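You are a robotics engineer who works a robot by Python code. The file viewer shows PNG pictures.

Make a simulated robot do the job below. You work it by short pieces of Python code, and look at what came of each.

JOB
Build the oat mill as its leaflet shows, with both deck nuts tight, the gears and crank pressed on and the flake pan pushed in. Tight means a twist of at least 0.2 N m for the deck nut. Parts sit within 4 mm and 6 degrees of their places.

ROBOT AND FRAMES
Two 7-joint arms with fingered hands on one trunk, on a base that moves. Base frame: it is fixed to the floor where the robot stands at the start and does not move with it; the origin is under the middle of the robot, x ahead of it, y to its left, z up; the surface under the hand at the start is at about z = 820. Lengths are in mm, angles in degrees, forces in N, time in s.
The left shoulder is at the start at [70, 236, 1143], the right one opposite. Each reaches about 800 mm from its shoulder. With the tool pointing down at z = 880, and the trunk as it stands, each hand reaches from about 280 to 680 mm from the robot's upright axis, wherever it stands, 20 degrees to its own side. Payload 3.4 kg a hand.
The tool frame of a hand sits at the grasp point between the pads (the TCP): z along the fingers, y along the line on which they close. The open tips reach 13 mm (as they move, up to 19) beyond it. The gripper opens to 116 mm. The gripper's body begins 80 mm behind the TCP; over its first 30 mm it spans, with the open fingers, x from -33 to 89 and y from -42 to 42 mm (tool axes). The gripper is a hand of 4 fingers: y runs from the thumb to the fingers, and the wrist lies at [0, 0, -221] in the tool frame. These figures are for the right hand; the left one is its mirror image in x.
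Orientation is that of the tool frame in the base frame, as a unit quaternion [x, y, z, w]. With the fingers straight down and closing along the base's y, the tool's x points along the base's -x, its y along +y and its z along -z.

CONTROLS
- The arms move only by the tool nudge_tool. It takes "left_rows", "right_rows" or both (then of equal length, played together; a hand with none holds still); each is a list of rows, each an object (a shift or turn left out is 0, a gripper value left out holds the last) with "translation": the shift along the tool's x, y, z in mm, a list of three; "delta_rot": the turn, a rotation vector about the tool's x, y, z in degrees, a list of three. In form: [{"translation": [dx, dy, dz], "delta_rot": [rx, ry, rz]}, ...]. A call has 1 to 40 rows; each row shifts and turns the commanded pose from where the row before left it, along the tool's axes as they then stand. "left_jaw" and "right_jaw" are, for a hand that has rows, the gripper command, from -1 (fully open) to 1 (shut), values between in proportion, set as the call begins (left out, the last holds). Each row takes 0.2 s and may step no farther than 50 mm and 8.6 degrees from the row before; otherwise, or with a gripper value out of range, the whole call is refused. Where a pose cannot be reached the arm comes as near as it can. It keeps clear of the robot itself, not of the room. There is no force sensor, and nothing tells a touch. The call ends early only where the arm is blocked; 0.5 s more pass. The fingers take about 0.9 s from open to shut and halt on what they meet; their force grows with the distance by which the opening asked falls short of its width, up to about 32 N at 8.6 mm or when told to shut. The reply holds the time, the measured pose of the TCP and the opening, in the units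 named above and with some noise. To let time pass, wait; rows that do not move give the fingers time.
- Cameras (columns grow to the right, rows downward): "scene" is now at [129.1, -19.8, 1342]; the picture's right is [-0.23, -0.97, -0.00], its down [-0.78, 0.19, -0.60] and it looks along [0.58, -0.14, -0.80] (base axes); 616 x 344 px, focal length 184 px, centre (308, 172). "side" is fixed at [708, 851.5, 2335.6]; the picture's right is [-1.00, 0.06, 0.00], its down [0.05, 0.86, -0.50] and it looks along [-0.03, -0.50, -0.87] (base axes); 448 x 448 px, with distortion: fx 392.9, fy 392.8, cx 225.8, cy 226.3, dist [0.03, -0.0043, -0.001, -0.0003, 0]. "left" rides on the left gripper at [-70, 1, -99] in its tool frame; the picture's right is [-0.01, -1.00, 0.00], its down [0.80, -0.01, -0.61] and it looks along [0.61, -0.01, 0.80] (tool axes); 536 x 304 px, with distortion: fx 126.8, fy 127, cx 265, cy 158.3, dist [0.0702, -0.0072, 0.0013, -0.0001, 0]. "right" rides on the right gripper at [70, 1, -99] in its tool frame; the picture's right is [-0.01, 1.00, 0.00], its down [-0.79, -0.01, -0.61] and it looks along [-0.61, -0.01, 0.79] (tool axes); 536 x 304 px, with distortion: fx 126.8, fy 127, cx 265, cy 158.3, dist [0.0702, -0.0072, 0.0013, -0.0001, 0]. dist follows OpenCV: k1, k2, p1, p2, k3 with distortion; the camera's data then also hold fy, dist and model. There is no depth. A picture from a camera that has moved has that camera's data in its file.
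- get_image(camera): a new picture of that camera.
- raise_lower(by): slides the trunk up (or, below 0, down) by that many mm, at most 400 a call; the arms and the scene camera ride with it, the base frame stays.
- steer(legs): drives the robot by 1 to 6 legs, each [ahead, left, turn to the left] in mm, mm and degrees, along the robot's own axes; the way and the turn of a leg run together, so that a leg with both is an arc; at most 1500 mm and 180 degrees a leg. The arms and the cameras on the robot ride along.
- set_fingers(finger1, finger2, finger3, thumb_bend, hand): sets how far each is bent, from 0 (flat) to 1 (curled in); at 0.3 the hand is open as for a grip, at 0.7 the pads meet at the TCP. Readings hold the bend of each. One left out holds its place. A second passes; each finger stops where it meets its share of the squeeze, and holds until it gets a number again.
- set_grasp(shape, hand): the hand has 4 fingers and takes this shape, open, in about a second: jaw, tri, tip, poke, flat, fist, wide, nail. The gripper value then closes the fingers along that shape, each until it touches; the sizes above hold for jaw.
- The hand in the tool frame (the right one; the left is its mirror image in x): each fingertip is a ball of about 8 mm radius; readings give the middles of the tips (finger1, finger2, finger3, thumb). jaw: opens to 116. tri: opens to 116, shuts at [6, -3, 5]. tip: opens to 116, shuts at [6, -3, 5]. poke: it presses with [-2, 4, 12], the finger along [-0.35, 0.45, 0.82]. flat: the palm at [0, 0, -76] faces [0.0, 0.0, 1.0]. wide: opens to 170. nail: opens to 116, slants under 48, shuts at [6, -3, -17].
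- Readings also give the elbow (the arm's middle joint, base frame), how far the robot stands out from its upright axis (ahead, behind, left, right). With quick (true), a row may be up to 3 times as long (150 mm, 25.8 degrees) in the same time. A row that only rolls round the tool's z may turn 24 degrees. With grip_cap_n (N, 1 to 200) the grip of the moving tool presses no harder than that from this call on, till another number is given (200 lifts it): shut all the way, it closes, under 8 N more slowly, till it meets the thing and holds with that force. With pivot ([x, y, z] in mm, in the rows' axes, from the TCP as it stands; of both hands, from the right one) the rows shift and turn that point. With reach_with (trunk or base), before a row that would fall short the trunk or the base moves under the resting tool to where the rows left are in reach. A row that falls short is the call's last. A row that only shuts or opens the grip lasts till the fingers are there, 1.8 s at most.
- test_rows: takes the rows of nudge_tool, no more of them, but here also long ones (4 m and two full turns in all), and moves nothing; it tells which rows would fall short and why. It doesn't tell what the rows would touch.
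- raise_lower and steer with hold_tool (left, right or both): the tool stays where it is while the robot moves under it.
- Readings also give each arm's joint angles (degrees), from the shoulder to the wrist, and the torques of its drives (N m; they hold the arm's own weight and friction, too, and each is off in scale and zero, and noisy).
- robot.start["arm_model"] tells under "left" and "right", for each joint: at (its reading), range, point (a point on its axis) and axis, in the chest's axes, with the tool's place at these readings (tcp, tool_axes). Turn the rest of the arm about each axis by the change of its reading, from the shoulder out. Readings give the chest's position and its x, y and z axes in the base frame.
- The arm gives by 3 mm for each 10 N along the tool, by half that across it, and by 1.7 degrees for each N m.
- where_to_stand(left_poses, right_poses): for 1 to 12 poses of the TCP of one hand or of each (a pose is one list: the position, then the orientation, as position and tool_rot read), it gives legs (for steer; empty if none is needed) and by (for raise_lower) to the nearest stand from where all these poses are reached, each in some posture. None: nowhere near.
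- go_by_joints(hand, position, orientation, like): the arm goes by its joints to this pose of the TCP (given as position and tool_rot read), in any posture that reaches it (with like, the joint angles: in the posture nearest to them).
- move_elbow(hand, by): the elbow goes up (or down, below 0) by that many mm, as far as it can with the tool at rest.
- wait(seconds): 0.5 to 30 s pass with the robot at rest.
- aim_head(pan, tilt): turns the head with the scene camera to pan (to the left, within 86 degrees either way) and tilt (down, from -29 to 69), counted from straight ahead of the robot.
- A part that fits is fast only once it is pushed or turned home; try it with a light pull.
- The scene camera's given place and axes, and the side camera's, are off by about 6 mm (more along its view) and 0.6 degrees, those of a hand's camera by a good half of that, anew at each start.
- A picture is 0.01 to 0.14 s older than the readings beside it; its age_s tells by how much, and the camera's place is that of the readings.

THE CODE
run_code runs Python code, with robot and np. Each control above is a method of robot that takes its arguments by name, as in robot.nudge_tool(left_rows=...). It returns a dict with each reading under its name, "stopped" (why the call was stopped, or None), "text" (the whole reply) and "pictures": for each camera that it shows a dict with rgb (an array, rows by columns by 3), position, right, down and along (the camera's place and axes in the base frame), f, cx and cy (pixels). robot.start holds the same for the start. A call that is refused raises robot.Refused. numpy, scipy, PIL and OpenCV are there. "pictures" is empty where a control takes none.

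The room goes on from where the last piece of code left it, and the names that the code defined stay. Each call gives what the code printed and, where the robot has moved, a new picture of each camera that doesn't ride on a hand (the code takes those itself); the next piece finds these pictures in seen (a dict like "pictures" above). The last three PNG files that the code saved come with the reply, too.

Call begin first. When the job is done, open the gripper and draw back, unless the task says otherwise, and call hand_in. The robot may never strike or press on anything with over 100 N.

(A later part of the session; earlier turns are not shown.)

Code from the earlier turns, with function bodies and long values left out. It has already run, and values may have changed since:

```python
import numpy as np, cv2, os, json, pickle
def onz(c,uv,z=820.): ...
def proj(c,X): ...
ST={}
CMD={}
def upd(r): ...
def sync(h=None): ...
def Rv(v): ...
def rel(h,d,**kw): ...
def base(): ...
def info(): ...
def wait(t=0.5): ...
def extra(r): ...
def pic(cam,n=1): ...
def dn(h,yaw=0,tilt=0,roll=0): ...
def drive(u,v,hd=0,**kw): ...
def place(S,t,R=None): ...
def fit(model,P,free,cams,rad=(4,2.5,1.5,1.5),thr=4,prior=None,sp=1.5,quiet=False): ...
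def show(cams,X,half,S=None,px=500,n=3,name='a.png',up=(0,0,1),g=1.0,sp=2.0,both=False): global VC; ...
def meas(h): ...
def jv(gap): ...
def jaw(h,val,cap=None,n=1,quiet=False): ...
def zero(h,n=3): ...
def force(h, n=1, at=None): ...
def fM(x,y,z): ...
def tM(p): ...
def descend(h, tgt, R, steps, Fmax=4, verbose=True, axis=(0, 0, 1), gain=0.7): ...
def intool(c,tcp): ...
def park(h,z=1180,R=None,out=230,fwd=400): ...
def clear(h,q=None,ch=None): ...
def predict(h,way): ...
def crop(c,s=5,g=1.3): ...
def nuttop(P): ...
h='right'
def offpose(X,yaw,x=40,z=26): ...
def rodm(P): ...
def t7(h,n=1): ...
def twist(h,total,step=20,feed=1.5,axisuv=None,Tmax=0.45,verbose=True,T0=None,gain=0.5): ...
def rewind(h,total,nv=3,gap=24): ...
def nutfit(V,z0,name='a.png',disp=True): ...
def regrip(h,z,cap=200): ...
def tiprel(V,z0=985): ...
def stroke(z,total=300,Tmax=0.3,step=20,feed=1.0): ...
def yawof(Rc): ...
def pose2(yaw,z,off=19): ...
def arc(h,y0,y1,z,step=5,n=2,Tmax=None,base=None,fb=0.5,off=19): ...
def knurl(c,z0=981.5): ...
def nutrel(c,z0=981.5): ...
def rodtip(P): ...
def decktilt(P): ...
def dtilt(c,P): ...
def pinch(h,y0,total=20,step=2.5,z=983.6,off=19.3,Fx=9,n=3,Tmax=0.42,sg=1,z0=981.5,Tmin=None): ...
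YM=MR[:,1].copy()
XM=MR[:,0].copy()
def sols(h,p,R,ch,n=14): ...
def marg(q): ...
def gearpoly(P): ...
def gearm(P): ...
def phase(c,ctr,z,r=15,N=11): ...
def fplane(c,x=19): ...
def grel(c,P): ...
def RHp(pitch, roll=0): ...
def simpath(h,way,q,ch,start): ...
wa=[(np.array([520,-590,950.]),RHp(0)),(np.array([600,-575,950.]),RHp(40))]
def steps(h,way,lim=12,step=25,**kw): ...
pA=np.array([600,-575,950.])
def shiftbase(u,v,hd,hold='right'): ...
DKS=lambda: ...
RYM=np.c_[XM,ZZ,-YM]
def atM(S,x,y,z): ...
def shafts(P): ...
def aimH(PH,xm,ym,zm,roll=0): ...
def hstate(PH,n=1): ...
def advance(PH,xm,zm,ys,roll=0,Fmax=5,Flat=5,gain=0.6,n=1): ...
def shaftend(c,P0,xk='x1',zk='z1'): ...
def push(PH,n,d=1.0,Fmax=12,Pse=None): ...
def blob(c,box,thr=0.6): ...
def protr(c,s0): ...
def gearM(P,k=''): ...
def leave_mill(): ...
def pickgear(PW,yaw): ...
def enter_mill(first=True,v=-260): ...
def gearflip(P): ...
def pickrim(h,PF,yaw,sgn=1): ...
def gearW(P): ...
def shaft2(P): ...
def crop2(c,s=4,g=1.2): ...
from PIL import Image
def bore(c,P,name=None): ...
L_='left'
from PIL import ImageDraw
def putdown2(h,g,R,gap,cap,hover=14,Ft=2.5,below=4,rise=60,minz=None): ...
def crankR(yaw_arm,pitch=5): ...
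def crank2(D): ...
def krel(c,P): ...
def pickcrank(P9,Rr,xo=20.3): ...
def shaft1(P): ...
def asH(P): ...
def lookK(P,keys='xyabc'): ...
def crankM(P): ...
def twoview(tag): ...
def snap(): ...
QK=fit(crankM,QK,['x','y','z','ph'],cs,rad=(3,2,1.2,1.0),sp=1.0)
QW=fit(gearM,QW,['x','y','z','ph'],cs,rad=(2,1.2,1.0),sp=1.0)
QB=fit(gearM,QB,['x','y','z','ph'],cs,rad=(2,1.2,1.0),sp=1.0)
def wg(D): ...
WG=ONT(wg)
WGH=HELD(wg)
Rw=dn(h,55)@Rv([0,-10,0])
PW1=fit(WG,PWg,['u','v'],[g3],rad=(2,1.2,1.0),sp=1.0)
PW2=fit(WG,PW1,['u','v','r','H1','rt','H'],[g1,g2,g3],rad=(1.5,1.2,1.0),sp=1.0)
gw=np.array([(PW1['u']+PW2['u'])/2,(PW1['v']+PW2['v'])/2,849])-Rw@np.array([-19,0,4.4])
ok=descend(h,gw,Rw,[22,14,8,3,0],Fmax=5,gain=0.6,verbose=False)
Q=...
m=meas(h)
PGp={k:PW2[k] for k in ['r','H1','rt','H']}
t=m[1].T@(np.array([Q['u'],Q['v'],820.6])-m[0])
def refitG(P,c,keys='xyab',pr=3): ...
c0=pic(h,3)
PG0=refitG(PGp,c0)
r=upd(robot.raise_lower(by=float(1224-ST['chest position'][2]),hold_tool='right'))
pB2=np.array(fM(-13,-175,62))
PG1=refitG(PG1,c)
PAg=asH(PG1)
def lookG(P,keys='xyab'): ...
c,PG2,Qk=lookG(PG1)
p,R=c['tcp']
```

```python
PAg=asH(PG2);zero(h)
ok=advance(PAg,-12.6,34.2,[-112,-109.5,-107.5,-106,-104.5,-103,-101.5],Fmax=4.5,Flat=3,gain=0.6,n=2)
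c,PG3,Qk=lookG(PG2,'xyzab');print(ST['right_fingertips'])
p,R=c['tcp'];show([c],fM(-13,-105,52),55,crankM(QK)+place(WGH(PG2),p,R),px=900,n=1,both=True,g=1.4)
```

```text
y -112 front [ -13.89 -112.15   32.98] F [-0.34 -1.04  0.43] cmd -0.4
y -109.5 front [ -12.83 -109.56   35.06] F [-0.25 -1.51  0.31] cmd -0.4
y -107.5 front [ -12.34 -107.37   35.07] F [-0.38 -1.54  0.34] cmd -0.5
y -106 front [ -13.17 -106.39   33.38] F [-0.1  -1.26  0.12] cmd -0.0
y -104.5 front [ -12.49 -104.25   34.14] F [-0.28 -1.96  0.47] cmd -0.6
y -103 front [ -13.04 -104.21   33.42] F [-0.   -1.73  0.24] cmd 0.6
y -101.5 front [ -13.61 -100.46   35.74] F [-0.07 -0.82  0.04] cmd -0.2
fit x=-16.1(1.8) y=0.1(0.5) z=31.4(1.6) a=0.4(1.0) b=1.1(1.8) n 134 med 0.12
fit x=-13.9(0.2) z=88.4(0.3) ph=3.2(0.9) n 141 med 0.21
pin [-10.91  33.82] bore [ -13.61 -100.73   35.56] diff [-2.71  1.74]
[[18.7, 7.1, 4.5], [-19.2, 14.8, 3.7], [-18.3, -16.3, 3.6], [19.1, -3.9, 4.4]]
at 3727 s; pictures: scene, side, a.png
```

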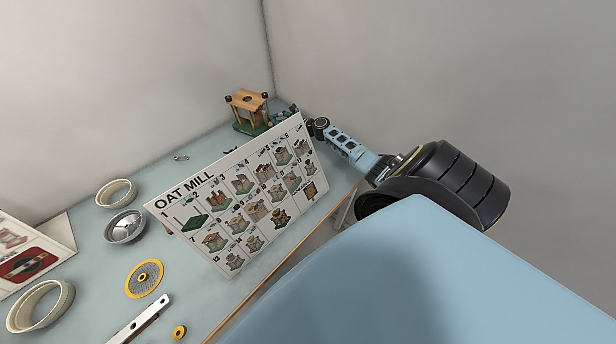

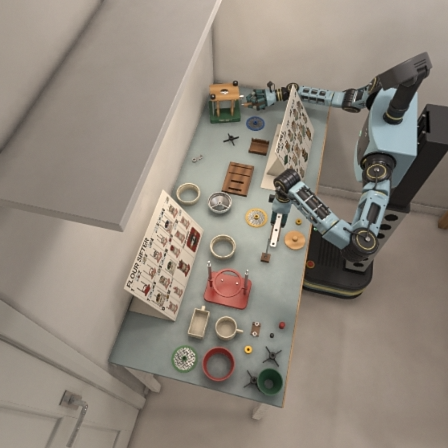

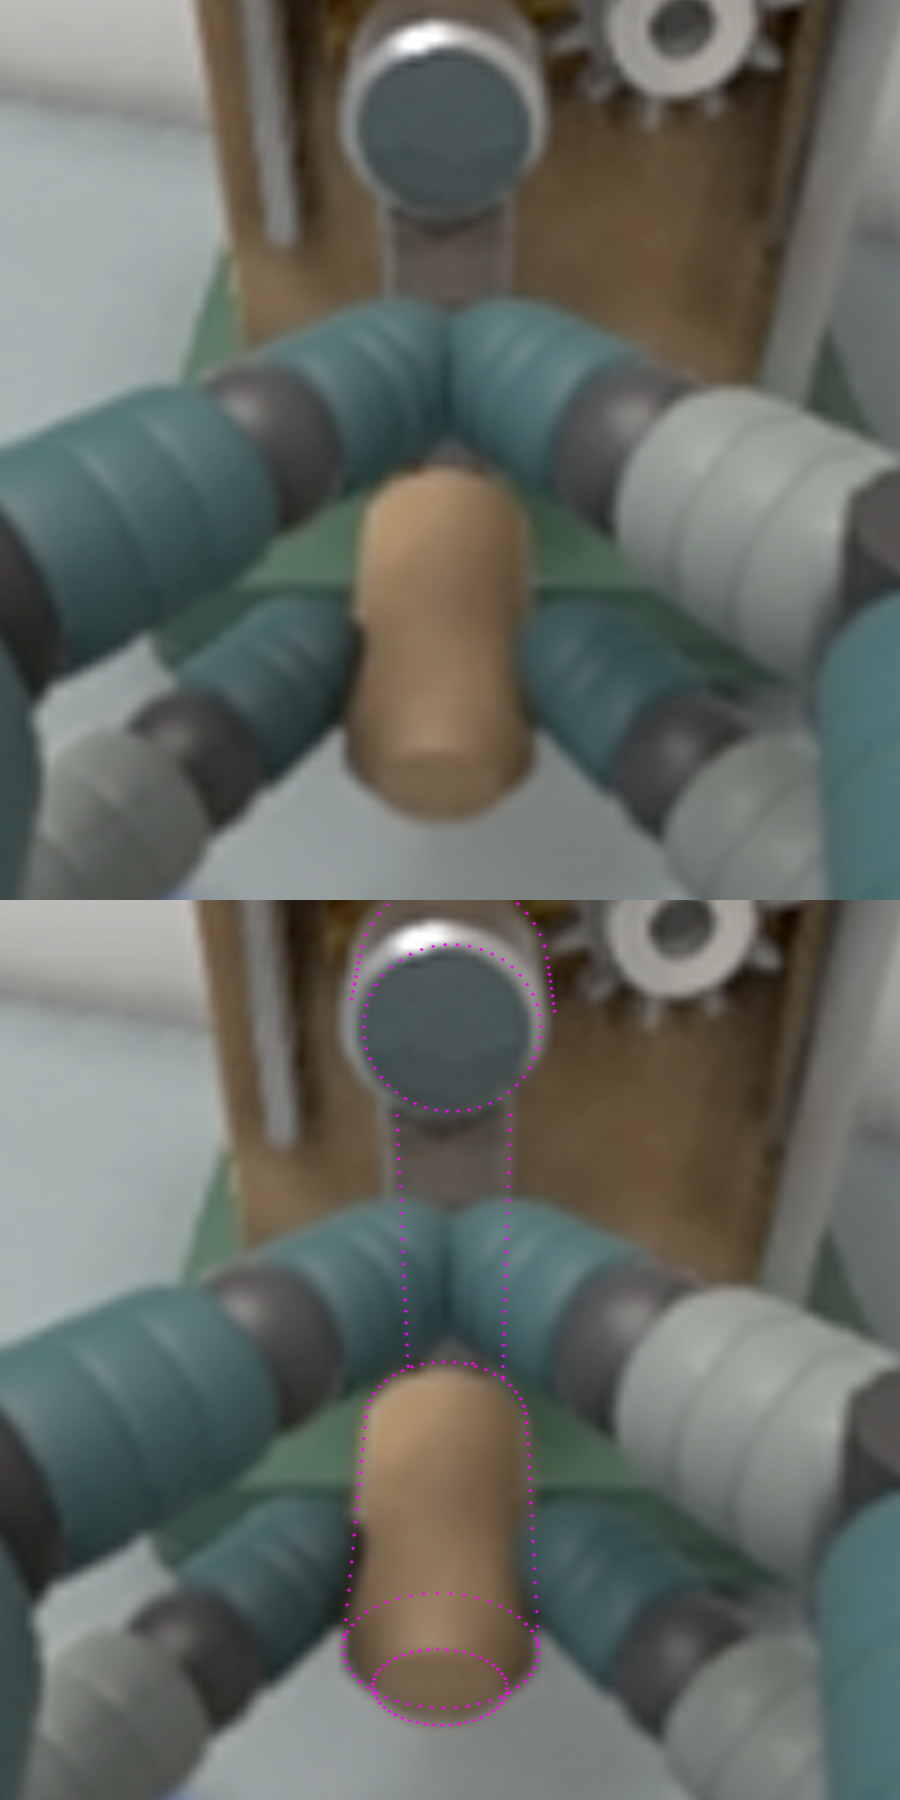

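```python
zero(h)
ok=advance(PAg,-12.9,34.3,[-99,-96.5,-94,-92,-90,-88.5,-87,-86],Fmax=4.5,Flat=3,gain=0.5,n=2)
c,PG3,Qk=lookG(PG2,'xyzab');print(ST['right_fingertips'],clear(h))
p,R=c['tcp'];show([c],fM(-13,-95,55),58,crankM(QK)+place(WGH(PG2),p,R),px=900,n=1,both=True,g=1.4)
```

```text
y -99 front [-12.24 -98.45  34.88] F [-0.16 -0.76  0.33] cmd -0.7
y -96.5 front [-13.46 -96.62  34.1 ] F [-0.04 -1.13  0.88] cmd -0.7
y -94 front [-13.98 -94.55  34.2 ] F [-0.24 -1.73  0.82] cmd -0.2
y -92 front [-11.54 -91.73  35.21] F [0.22 0.06 0.03] cmd -0.3
y -90 front [-13.78 -89.84  34.84] F [-0.04 -0.88  0.41] cmd -0.5
y -88.5 front [-12.37 -88.64  34.18] F [-0.25 -1.54  1.21] cmd -0.4
y -87 front [-11.55 -87.49  33.8 ] F [-0.43 -3.15  1.63] cmd -0.2
y -86 front [-12.46 -86.9   33.76] F [-0.42 -4.49  2.18] cmd 0.6
fit x=-13.9(2.7) y=0.2(0.5) z=30.8(2.2) a=0.5(1.0) b=5.1(2.3) n 144 med 0.12
fit x=-14.0(0.2) z=88.0(0.3) ph=-0.3(0.6) n 141 med 0.17
pin [-14.21  33.25] bore [-12.92 -86.99  35.93] diff [1.29 2.68]
[[18.7, 7.1, 4.5], [-19.2, 14.8, 3.7], [-18.3, -16.3, 3.6], [19.1, -3.9, 4.4]] {'up': 156, 'el': 141, 'fore': 33, 'hand': 76, 'cam': 148, 'wall': 82}
at 3737 s; pictures: scene, side, a.png
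```

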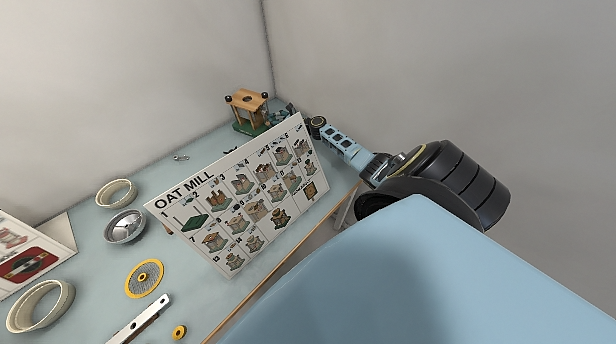

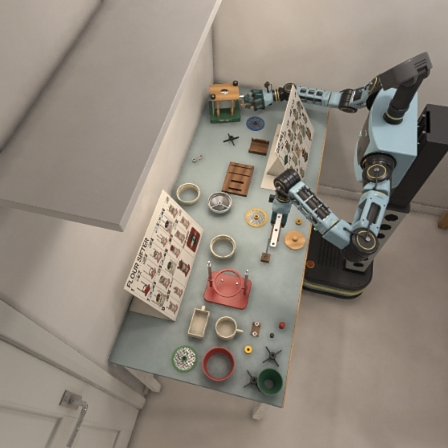

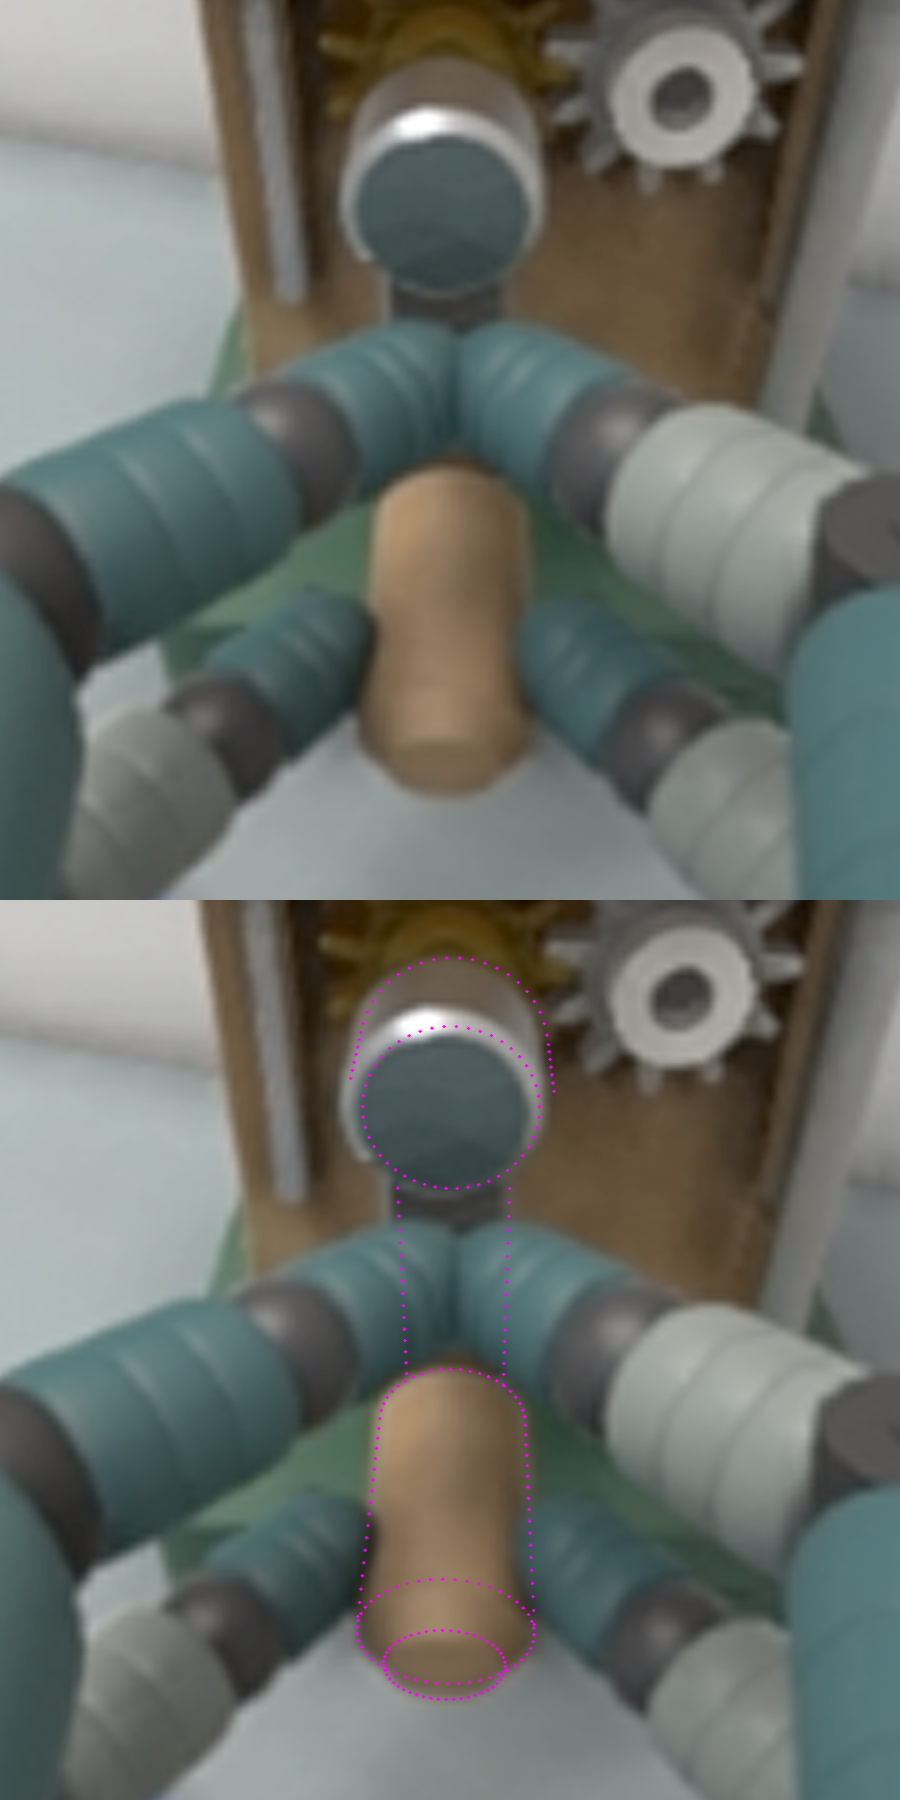

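```python
push(PAg,4,d=0.9,Fmax=7.5)
c0,PG3,Qk=lookG(PG2,'xyzab')
for i in range(9):
    rel(h,-YM*1.2,step=3,tol=20);X,F=hstate(PAg,2);lag=(CMD[h][0]-meas(h)[0])@YM;print('front',X,'F',F,'cmd %.1f'%lag)
    if F[1]>3.5 or X[1]<-94 or lag<-2: break
c,PG4,Qk=lookG(PG3,'xyzab');print(ST['right_fingertips'])
show([c0,c],fM(-13,-95,55),58,None,px=800,n=2,g=1.4)
```

```text
front [-12.85 -86.16  33.55] F [-0.43 -3.01  1.57] cmd 0.1 
front [-11.82 -84.83  34.26] F [-0.2  -3.62  1.87] cmd 0.7 
front [-11.18 -84.68  33.77] F [-0.8  -6.3   1.08] cmd 1.2 
front [-11.07 -84.23  33.31] F [-0.45 -7.17  0.13] cmd 1.6 
fit x=-14.4(3.0) y=-0.0(0.5) z=30.3(2.3) a=0.9(1.1) b=4.4(2.5) n 152 med 0.13
fit x=-12.9(0.2) z=87.3(0.3) ph=-0.5(0.9) n 112 med 0.14
pin [-13.36  32.59] bore [-11.16 -85.01  35.08] diff [2.19 2.5 ]
front [-10.97 -84.24  33.31] F [-0.23 -4.54 -0.55] cmd 0.6
front [-11.66 -85.06  33.33] F [-0.14 -2.15  0.72] cmd 0.3
front [-11.98 -85.64  34.04] F [-0.3  -2.04  1.43] cmd -0.6
front [-12.5  -85.94  34.63] F [0.09 1.94 2.44] cmd -1.1
front [-12.01 -88.06  34.93] F [-0.02  2.22  2.7 ] cmd -0.4
front [-11.44 -88.6   34.05] F [-0.21  2.28  2.45] cmd -1.0
front [-11.44 -88.91  34.04] F [-0.17  2.33  2.46] cmd -1.2
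front [-11.87 -90.25  34.19] F [-0.7   2.17  2.91] cmd -1.8
front [-11.47 -92.02  35.13] F [-0.06  4.69  2.79] cmd -1.0
fit x=-14.0(2.4) y=-0.2(0.5) z=31.2(1.9) a=1.5(1.1) b=3.5(2.3) n 142 med 0.12
fit x=-13.5(0.2) z=88.7(0.3) ph=0.5(0.9) n 88 med 0.19
pin [-13.03  33.99] bore [-11.77 -92.18  37.26] diff [1.26 3.28]
[[18.7, 7.1, 4.5], [-19.0, 15.6, 4.5], [-18.3, -16.3, 3.6], [19.1, -3.9, 4.4]]
at 3750 s; pictures: scene, side, a.png
```

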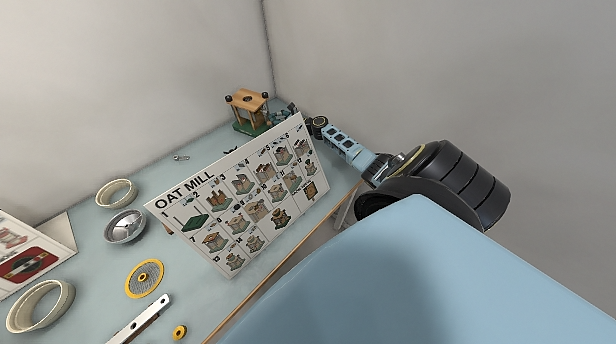

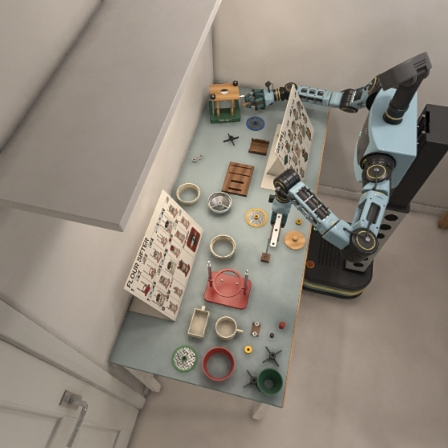

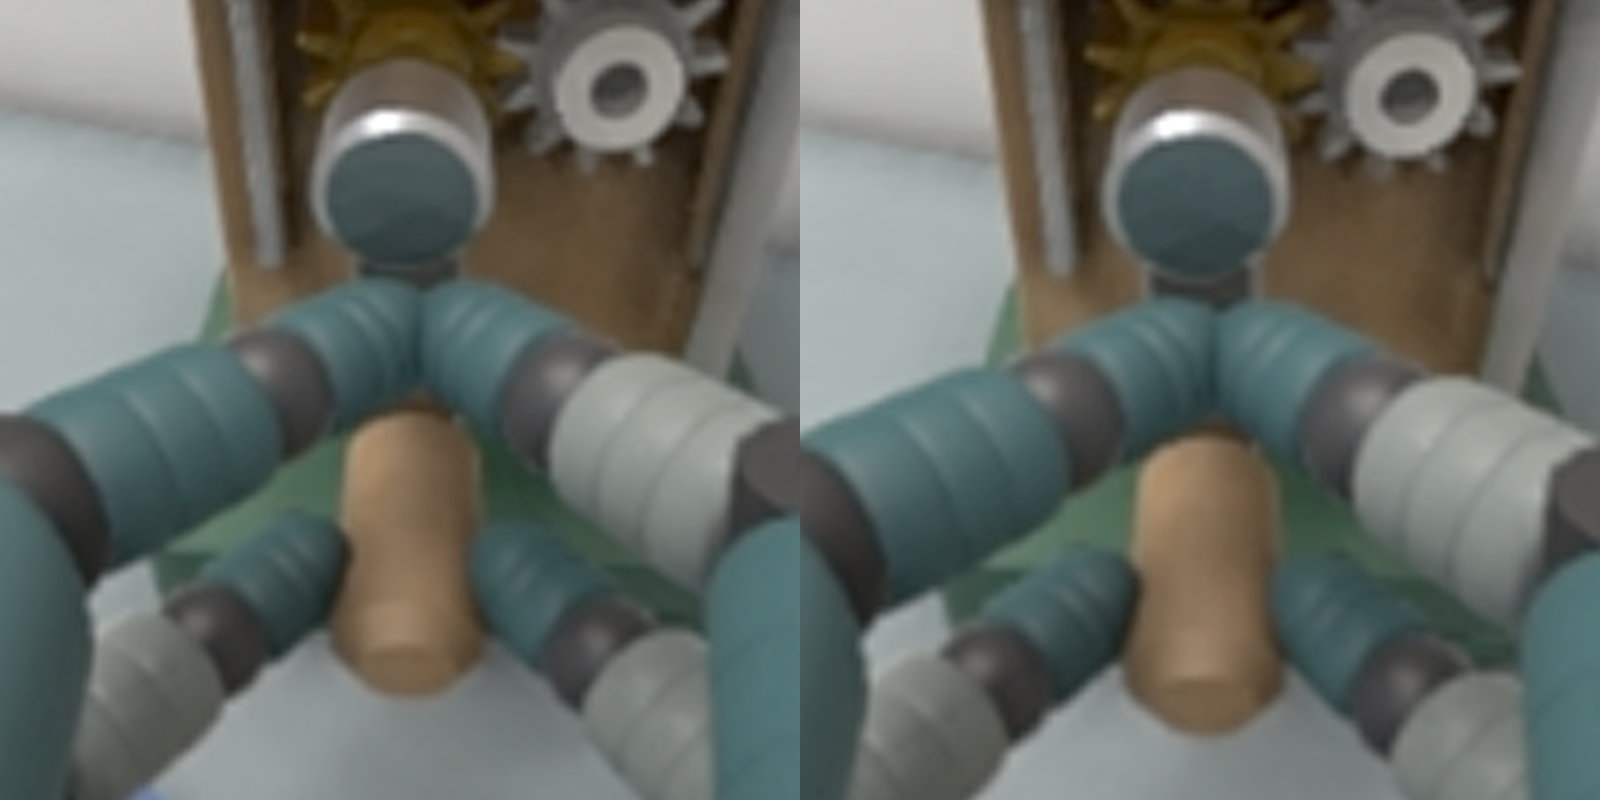

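```python
advance(PAg,-12.9,33.9,[-90,-88,-86.5],Fmax=6,Flat=5,gain=0.5,n=2)
push(PAg,4,d=0.9,Fmax=6.0)
rel(h,-YM*1.5,step=3,tol=20);print(hstate(PAg,2))
jaw(h,jv(40),cap=10,n=3);wait(0.6)
rel(h,-YM*15,step=5,tol=20);rel(h,-YM*25,step=8,tol=20);print(tM(meas(h)[0]))
jaw(h,jv(56),cap=200)
def twoview2():
    steps(h,[(np.array(fM(-10,-158,60)),RHp(80))],lim=8,step=10)
    steps(h,[(np.array(fM(26,-150,62)),RHp(82,50))],lim=8,step=10);c1=pic(h,4)
    steps(h,[(np.array(fM(-10,-158,60)),RHp(80))],lim=8,step=12)
    steps(h,[(np.array(fM(-24,-152,60)),RHp(80,-35))],lim=8,step=10);c2=pic(h,4)
    steps(h,[(np.array(fM(-14,-160,62)),RHp(80))],lim=8,step=12)
    return [c1,c2]
cs=twoview2()
QK=fit(crankM,QK,['x','y','z','ph'],cs,rad=(3,2,1.2,1.0),sp=1.0)
QW=fit(gearM,QW,['x','y','z','ph'],cs,rad=(2,1.2,1.0),sp=1.0)
QB=fit(gearM,QB,['x','y','z','ph'],cs,rad=(2,1.2,1.0),sp=1.0)
def gripM(P): return place(wg(PGp),np.array(fM(P['x'],P['y'],P['z'])),Rv(P['tx']*XM+np.array([0,0,P['tz']]))@RYM)
QG=fit(gripM,dict(x=-13,y=-86.5,z=34,tx=0,tz=0),['x','y','z','tx','tz'],cs,rad=(3,2,1.2,1.0),sp=1.0)
show(cs,fM(-8,-90,62),62,crankM(QK)+gripM(QG),px=750,n=2,g=1.4,both=True)
```

```text
y -90 front [-12.03 -91.79  35.2 ] F [-0.18  1.07  2.6 ] cmd 0.2
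y -88 front [-12.57 -89.62  32.45] F [-0.43 -2.62  0.4 ] cmd 1.7
y -86.5 front [-12.09 -85.98  33.86] F [-0.56 -5.18 -0.06] cmd 1.2
front [-11.79 -85.94  34.1 ] F [-0.42 -4.6  -0.21] cmd 2.1 
front [-12.58 -84.54  33.72] F [-0.63 -6.74 -0.57] cmd 1.5 
limit
(array([-12.69, -84.7 ,  33.71]), array([-0.08, -4.34, -0.4 ]))
right jaw 0.31 gap 40.2 tips [[19.0, 28.5, 5.3], [-18.9, 27.9, 4.7], [-19.2, -28.0, 4.2], [19.5, -27.5, 5.1]]
[ -12.93 -151.86   55.24]
right jaw 0.03 gap 55.2 tips [[19.0, 35.0, 5.3], [-18.9, 36.1, 4.0], [-19.2, -36.0, 4.5], [19.1, -35.7, 5.1]]
[4.3, 35.1, 3.5, 74.5, 115.9, -29.9, 4.4] {'up': 190, 'el': 175, 'fore': 55, 'hand': 72, 'cam': 121, 'wall': 67} el [ 153. -529. 1008.]
[14.5, 37.9, -1.7, 59.2, 129.4, -36.5, 42.2] {'up': 168, 'el': 152, 'fore': 75, 'hand': 115, 'cam': 213, 'wall': 30} el [ 188. -540. 1024.]
[4.6, 35.5, 2.8, 74.6, 116.3, -29.3, 4.5] {'up': 190, 'el': 175, 'fore': 54, 'hand': 71, 'cam': 120, 'wall': 68} el [ 152. -531. 1008.]
[4.8, 30.3, 6.6, 75.4, 108.4, -32.1, -27.9] {'up': 181, 'el': 165, 'fore': 39, 'hand': 61, 'cam': 94, 'wall': 81} el [ 155. -516.  993.]
[3.4, 35.1, 4.0, 75.7, 115.4, -30.2, 4.9] {'up': 193, 'el': 177, 'fore': 55, 'hand': 70, 'cam': 117, 'wall': 68} el [ 149. -530. 1005.]
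fit x=-13.6(0.3) y=-80.1(0.7) z=88.9(0.3) ph=-0.1(0.8) n 301 med 0.26
fit x=16.5(0.1) y=-47.7(0.4) z=89.2(0.1) ph=3.7(0.7) n 745 med 0.14
fit x=-13.9(0.3) y=-46.6(0.7) z=89.3(0.2) ph=3.0(0.9) n 522 med 0.16
fit x=-12.2(0.4) y=-85.8(0.5) z=33.7(0.5) tx=-0.7(0.9) tz=0.7(0.8) n 327 med 0.13
at 3769 s; pictures: scene, side, a.png
```

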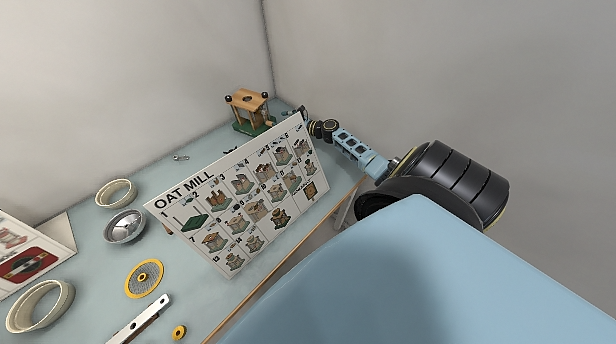

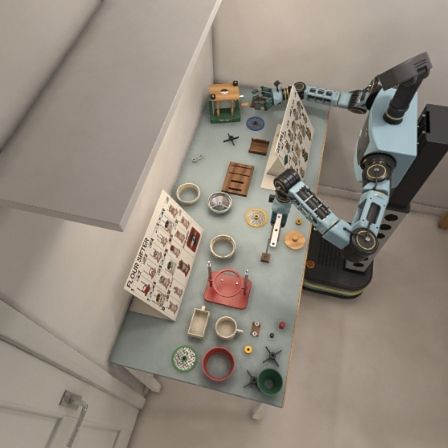

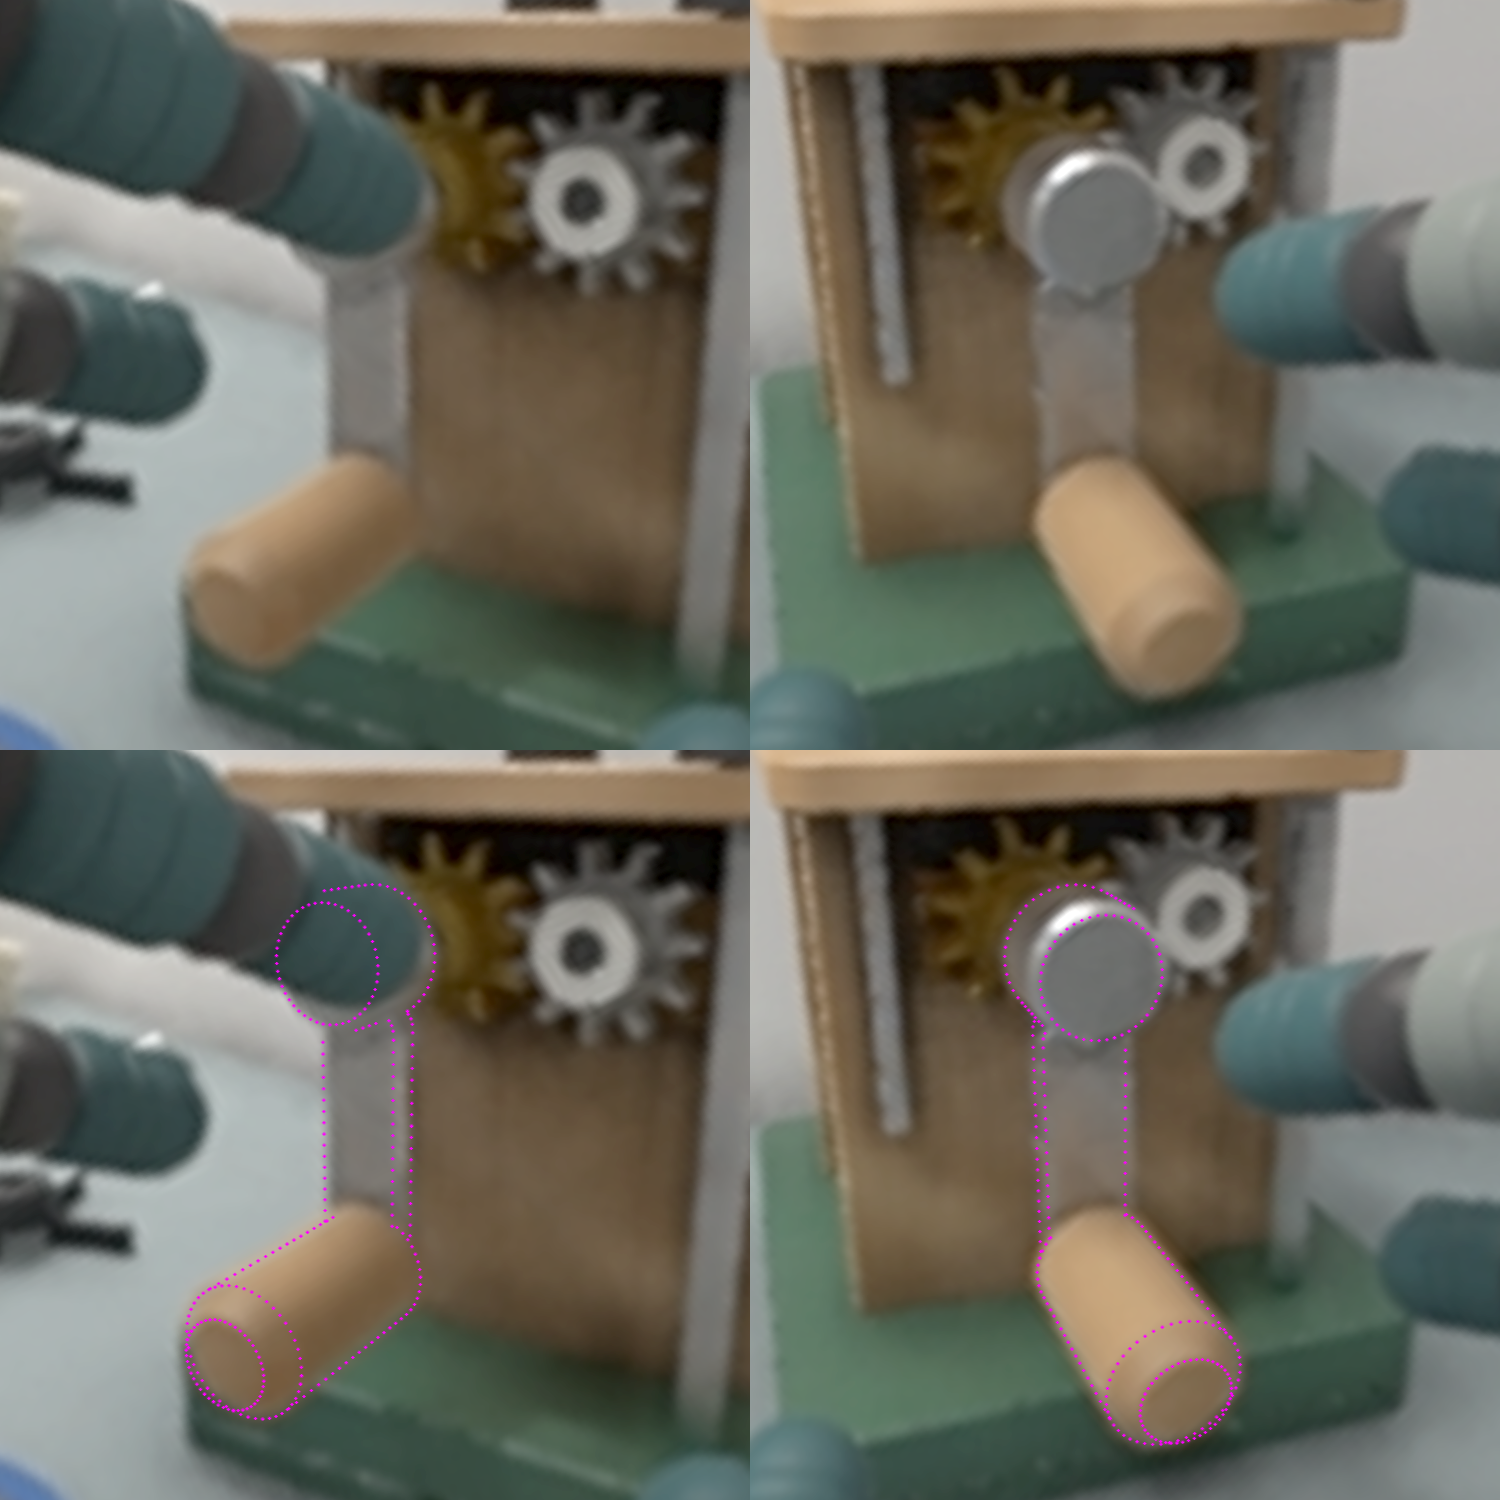

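```python
jaw(h,1,cap=200)
PT6=dict(x=-19,y=0,z=12.5,a=0,b=2,c=0)
way=[(np.array(fM(-14,-158,95)),RHp(85)),aimH(PT6,-13.8,-125,89)];predict(h,way+[aimH(PT6,-13.8,-95,89)])
steps(h,way,lim=8,step=10)
advance(PT6,-13.8,89,[-114,-107,-104],Fmax=90,Flat=90,gain=0.7);zero(h)
advance(PT6,-13.8,89,[-102,-100,-98.5],Fmax=7,Flat=5,gain=0.5,n=2)
push(PT6,12,d=1.0,Fmax=13);print(clear(h))
c=pic(h,2)
rel(h,-YM*12,step=5,tol=20);rel(h,-YM*35,step=10,tol=20)
show([c],fM(-13,-95,80),58,None,px=700,n=1,g=1.4)
```

```text
right jaw 1 gap 0.0 tips [[19.3, 5.6, 4.5], [-19.1, 4.5, 4.1], [-19.1, -5.0, 3.5], [19.2, -5.4, 3.8]]
predict True [ 16.  29.   4.  68. 117. -33.  -1.] {'up': 147, 'el': 131, 'fore': 28, 'hand': 71, 'cam': 108, 'wall': 66}
[3.5, 33.0, 7.5, 78.0, 117.3, -31.4, 2.9] {'up': 189, 'el': 174, 'fore': 54, 'hand': 68, 'cam': 107, 'wall': 69} el [ 149. -522. 1000.]
[8.0, 31.2, 6.7, 74.9, 118.6, -32.1, -0.1] {'up': 172, 'el': 156, 'fore': 43, 'hand': 68, 'cam': 110, 'wall': 74} el [ 167. -516. 1000.]
y -114 front [ -14.17 -114.05   89.95] F [-0.11 -2.56  0.4 ] cmd 0.3
y -107 front [ -13.65 -107.43   88.18] F [ 0.11 -3.26  0.47] cmd 0.7
y -104 front [ -12.71 -104.51   89.62] F [ 0.24 -3.5   0.29] cmd 1.2
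y -102 front [ -13.9  -100.08   88.87] F [-0.18 -0.55  0.16] cmd -0.7
y -100 front [ -13.68 -100.05   89.01] F [ 0.13  0.64 -0.21] cmd -0.7
y -98.5 front [-14.14 -99.37  88.22] F [ 0.28  0.55 -0.23] cmd 0.2
front [-14.87 -99.39  87.94] F [-0.02 -1.38  0.04] cmd 1.0 
front [-14.26 -98.38  88.16] F [-0.05 -1.16  0.19] cmd 1.2 
front [-13.45 -96.99  89.02] F [-0.07 -1.36  0.1 ] cmd 0.8 
front [-13.7  -96.93  89.17] F [-0.26 -4.06 -0.22] cmd 1.8 
front [-13.01 -96.89  89.33] F [-1.18 -6.47 -0.57] cmd 2.6 
front [-12.95 -96.82  89.29] F [-0.46 -7.26 -0.4 ] cmd 3.5 
front [-12.93 -96.78  89.28] F [-1.42 -9.06 -0.39] cmd 5.0 
front [-13.28 -97.23  89.12] F [ -1.53 -11.37  -0.06] cmd 5.8 
front [-13.53 -97.31  89.54] F [ -1.68 -13.7   -0.39] cmd 6.9 
limit
{'up': 150, 'el': 134, 'fore': 29, 'hand': 72, 'cam': 128, 'wall': 83}
at 3792 s; pictures: scene, side, a.png
```

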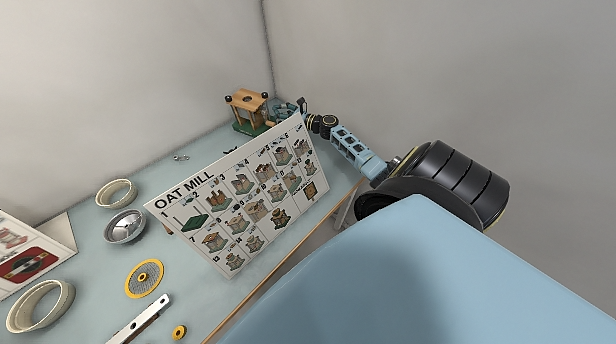

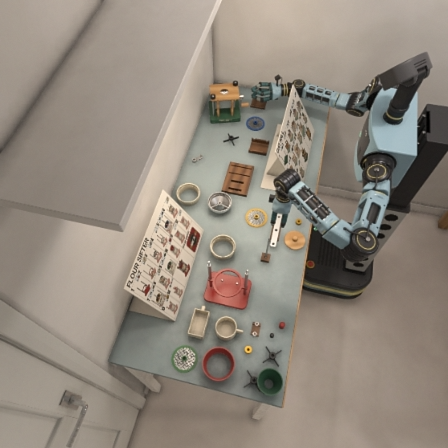

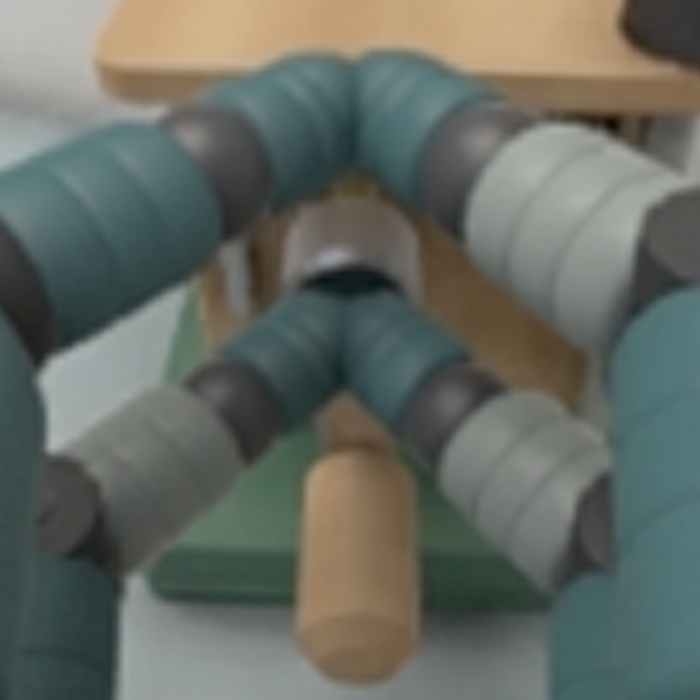

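```python
pB3=np.array(fM(-12,-175,95))
steps(h,[(pB3,RHp(82))]+[(pA+(pB3-pA)*t,RHp(40+42*t)) for t in (0.75,0.5,0.25,0.0)],lim=8,jaw=jv(30))
r=upd(robot.raise_lower(by=float(1365-ST['chest position'][2]),hold_tool='right'));print(extra(r));wait();sync()
steps(h,[(np.array([520,-590,950.]),RHp(0)),(np.array([520,-600,1080.]),dn(h,-161)),(np.array([500,-595,1120.]),dn(h,-70)),(np.array([480,-540,1170.]),dn(h,-30))],lim=8,step=35)
park('right',1200);park('left',1200);info()
drive(20,520,0);info()
r=upd(robot.aim_head(pan=25,tilt=60))
```

```text
[-0.9, 38.0, 6.8, 82.2, 117.3, -29.5, 7.8] {'up': 213, 'el': 198, 'fore': 68, 'hand': 69, 'cam': 100, 'wall': 61} el [ 131. -543. 1014.]
[-3.7, 55.6, -2.7, 88.8, 109.5, -21.2, 32.1] {'up': 259, 'el': 244, 'fore': 79, 'hand': 68, 'cam': 100, 'wall': 57} el [ 126. -597. 1069.]
[1.0, 71.4, -15.1, 91.8, 103.4, -19.9, 52.5] {'up': 286, 'el': 273, 'fore': 85, 'hand': 69, 'cam': 105, 'wall': 26} el [ 137. -627. 1132.]
[10.8, 75.7, -22.9, 92.5, 92.1, -30.0, 68.3] {'up': 287, 'el': 276, 'fore': 84, 'hand': 68, 'cam': 112, 'wall': 21} el [ 147. -636. 1152.]
[19.9, 74.5, -25.6, 90.8, 85.8, -46.2, 73.9] {'up': 278, 'el': 265, 'fore': 87, 'hand': 70, 'cam': 123, 'wall': 23} el [ 160. -633. 1152.]

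[35.9, 57.2, -44.6, 72.0, 66.1, -78.7, 77.1] {'up': 256, 'el': 240, 'fore': 86, 'hand': 56, 'cam': 120, 'wall': 63} el [ 222. -590. 1241.]
[43.5, 64.8, -38.5, 81.5, 71.0, -94.7, 78.5] {'up': 289, 'el': 274, 'fore': 190, 'hand': 91, 'cam': 153, 'wall': 42} el [ 214. -611. 1283.]
[47.0, 72.5, -41.2, 90.0, 78.0, -96.9, -8.5] {'up': 325, 'el': 310, 'fore': 227, 'hand': 110, 'cam': 120, 'wall': 27} el [ 198. -627. 1311.]
[50.9, 72.8, -39.5, 101.4, 81.8, -104.5, -37.4] {'up': 328, 'el': 313, 'fore': 254, 'hand': 124, 'cam': 173, 'wall': 26} el [ 197. -630. 1319.]
base [  35.34 -139.18   -0.2 ] chest z 1363.1 travel [-871.0, 69.0] t 3811.4
left [ 435.98   88.8  1200.9 ] z [-0.0, 0.002, -1.0] x [1.0, -0.003, -0.0] elbow [ 261.52  324.55 1335.3 ] q [74.1, 60.9, -61.0, 122.3, 91.3, -106.8, -30.6] gap 45.7 jaw
right [ 432.31 -369.33 1198.61] z [0.0, -0.002, -1.0] x [-1.0, 0.007, -0.0] elbow [ 256.07 -602.   1327.5 ] q [70.4, 61.2, -57.2, 122.8, 90.3, -108.0, -30.7] gap 30.2 jaw
base [ 20.39 498.21   0.2 ]
base [ 20.39 498.21   0.2 ] chest z 1362.2 travel [-869.0, 71.0] t 3815.5
left [ 416.95  724.81 1200.  ] z [-0.002, -0.0, -1.0] x [1.0, 0.003, -0.002] elbow [ 241.3   960.72 1333.4 ] q [74.1, 61.0, -60.9, 122.2, 91.4, -106.7, -30.7] gap 45.7 jaw
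right [ 414.48  265.18 1199.41] z [0.0, -0.002, -1.0] x [-1.0, 0.001, -0.0] elbow [ 238.31   32.63 1326.7 ] q [70.4, 61.2, -57.2, 122.8, 90.2, -108.0, -30.8] gap 30.2 jaw
at 3817 s; pictures: scene, side
```

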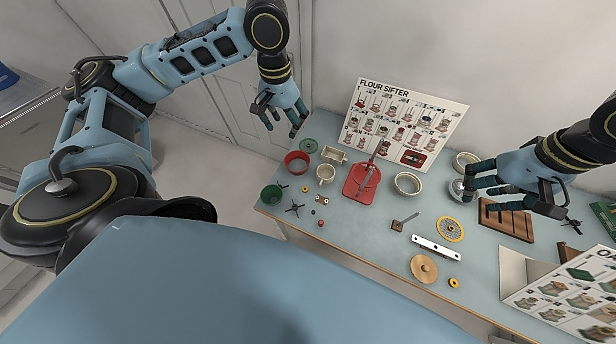

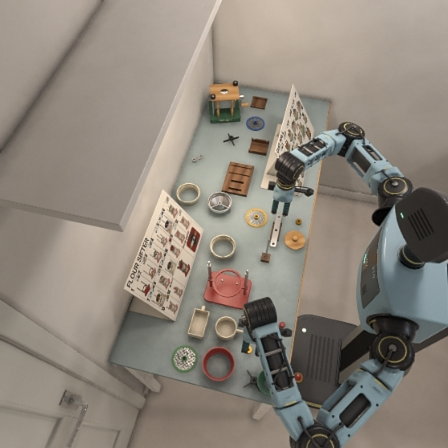

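```python
r=upd(robot.aim_head(pan=80,tilt=35));cL=pic('scene',2)
Image.fromarray(cL['rgb'].astype(np.uint8)).resize((1540,860),Image.BICUBIC).save('a.png')
cl_=pic(L_,2);Image.fromarray(cl_['rgb'].astype(np.uint8)).resize((1608,912),Image.BICUBIC).save('b.png')
```

```text
at 3819 s; pictures: scene, side, a.png, b.png
```

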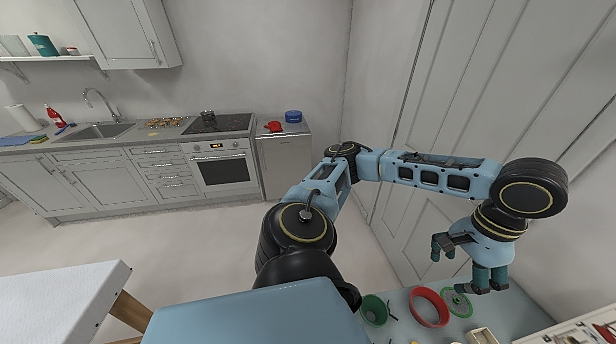

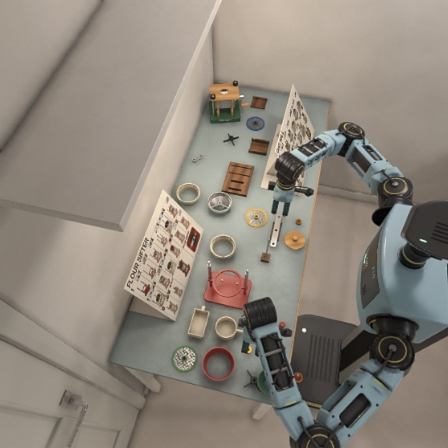

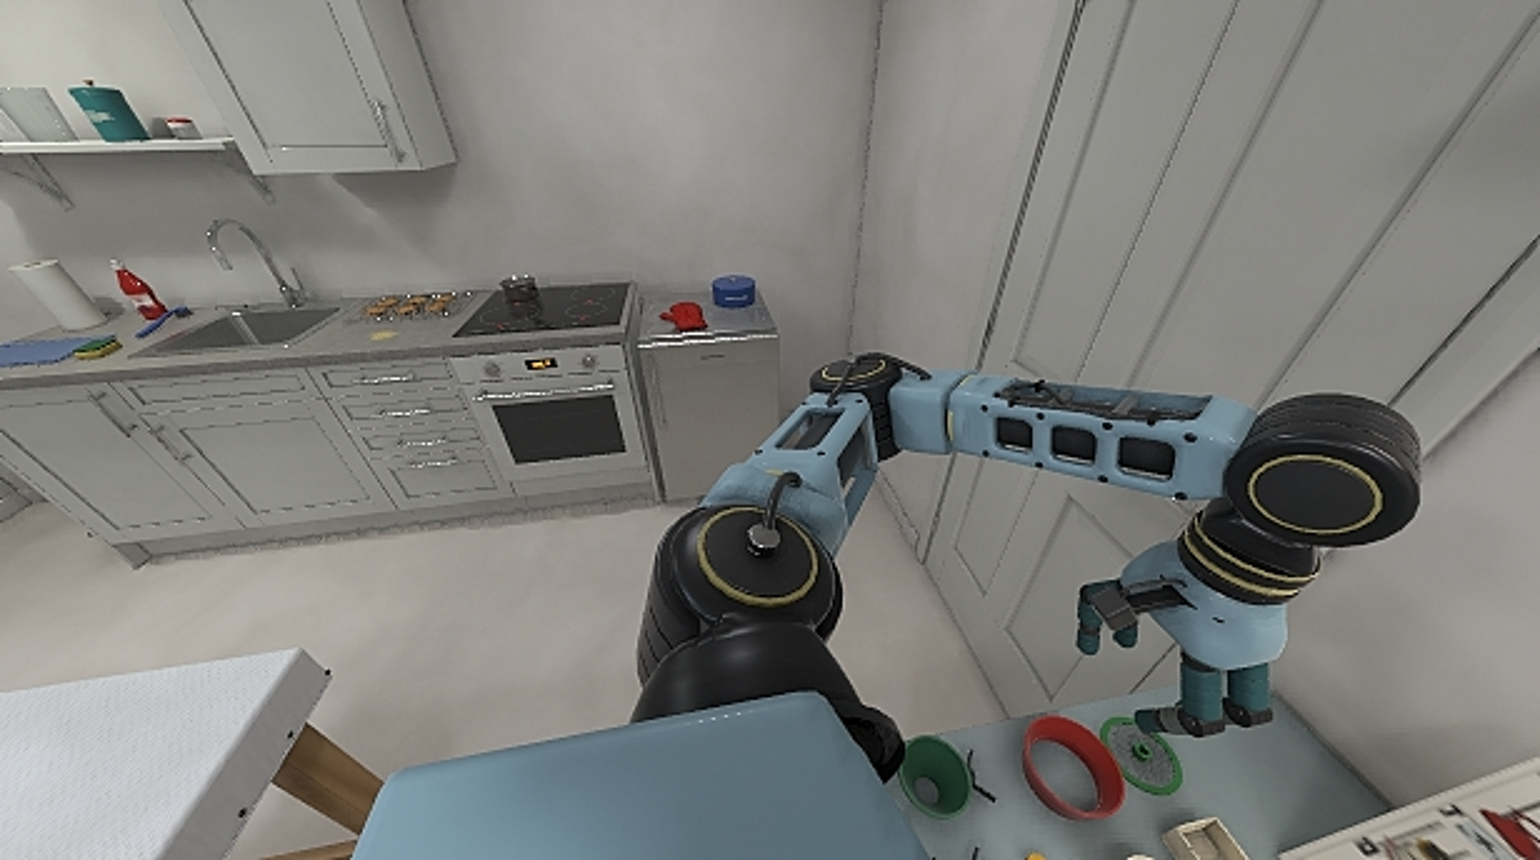

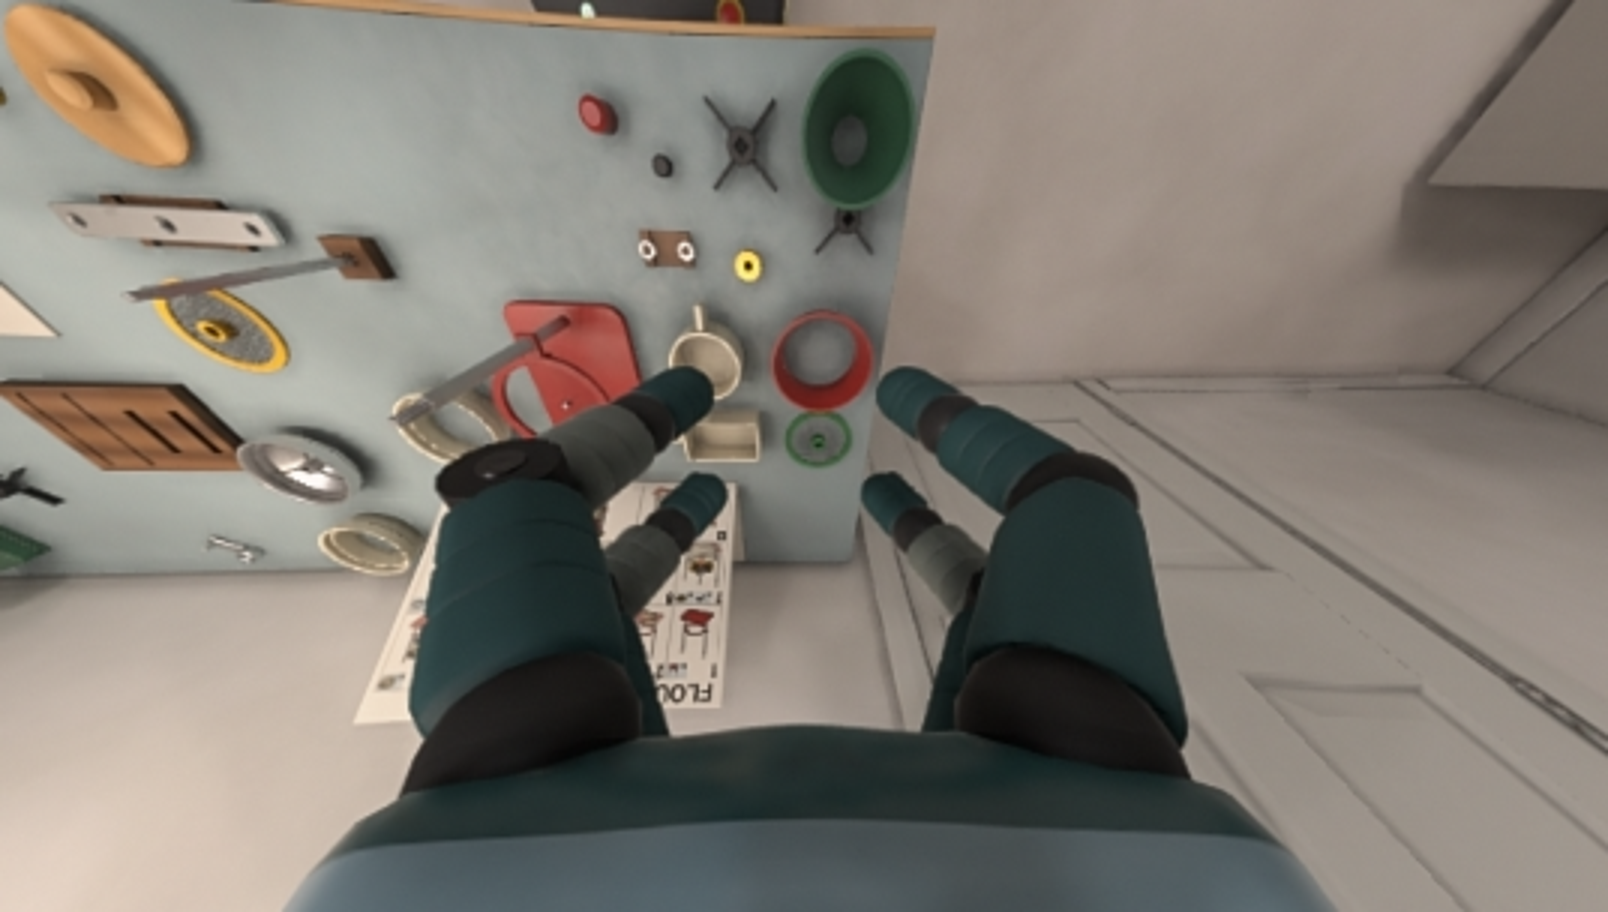

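```python
for z in (740,900): print(onz(cL,(300/2.5,650/2.5),z),onz(cL,(330/2.5,672/2.5),z),onz(cL,(200/2.5,850/2.5),z))
cs_=pic('side',2)
im=Image.fromarray(cs_['rgb'].astype(np.uint8)).resize((1344,1344),Image.BICUBIC);d=ImageDraw.Draw(im)
b=base();print(b)
for X in [(b[0]+300,b[1],250),(b[0]+300,b[1]-250,250),(b[0]+300,b[1]+250,250),(b[0],b[1]-250,250),(300,797,0),(300,797,400)]:
    uv=np.array(proj(cs_,np.array(X,float))).ravel()*3+1;d.ellipse([uv[0]-4,uv[1]-4,uv[0]+4,uv[1]+4],outline='magenta',width=2)
im.crop((600,700,1344,1344)).resize((1488,1288)).save('a.png')
```

```text
[-720.19 1213.54  740.  ] [-638.   1156.97  740.  ] [-667.18  910.33  740.  ]
[-567.71 1095.63  900.  ] [-501.02 1049.73  900.  ] [-524.69  849.59  900.  ]
[ 20.36 498.3    0.2 ]
at 3819 s; pictures: a.png
```

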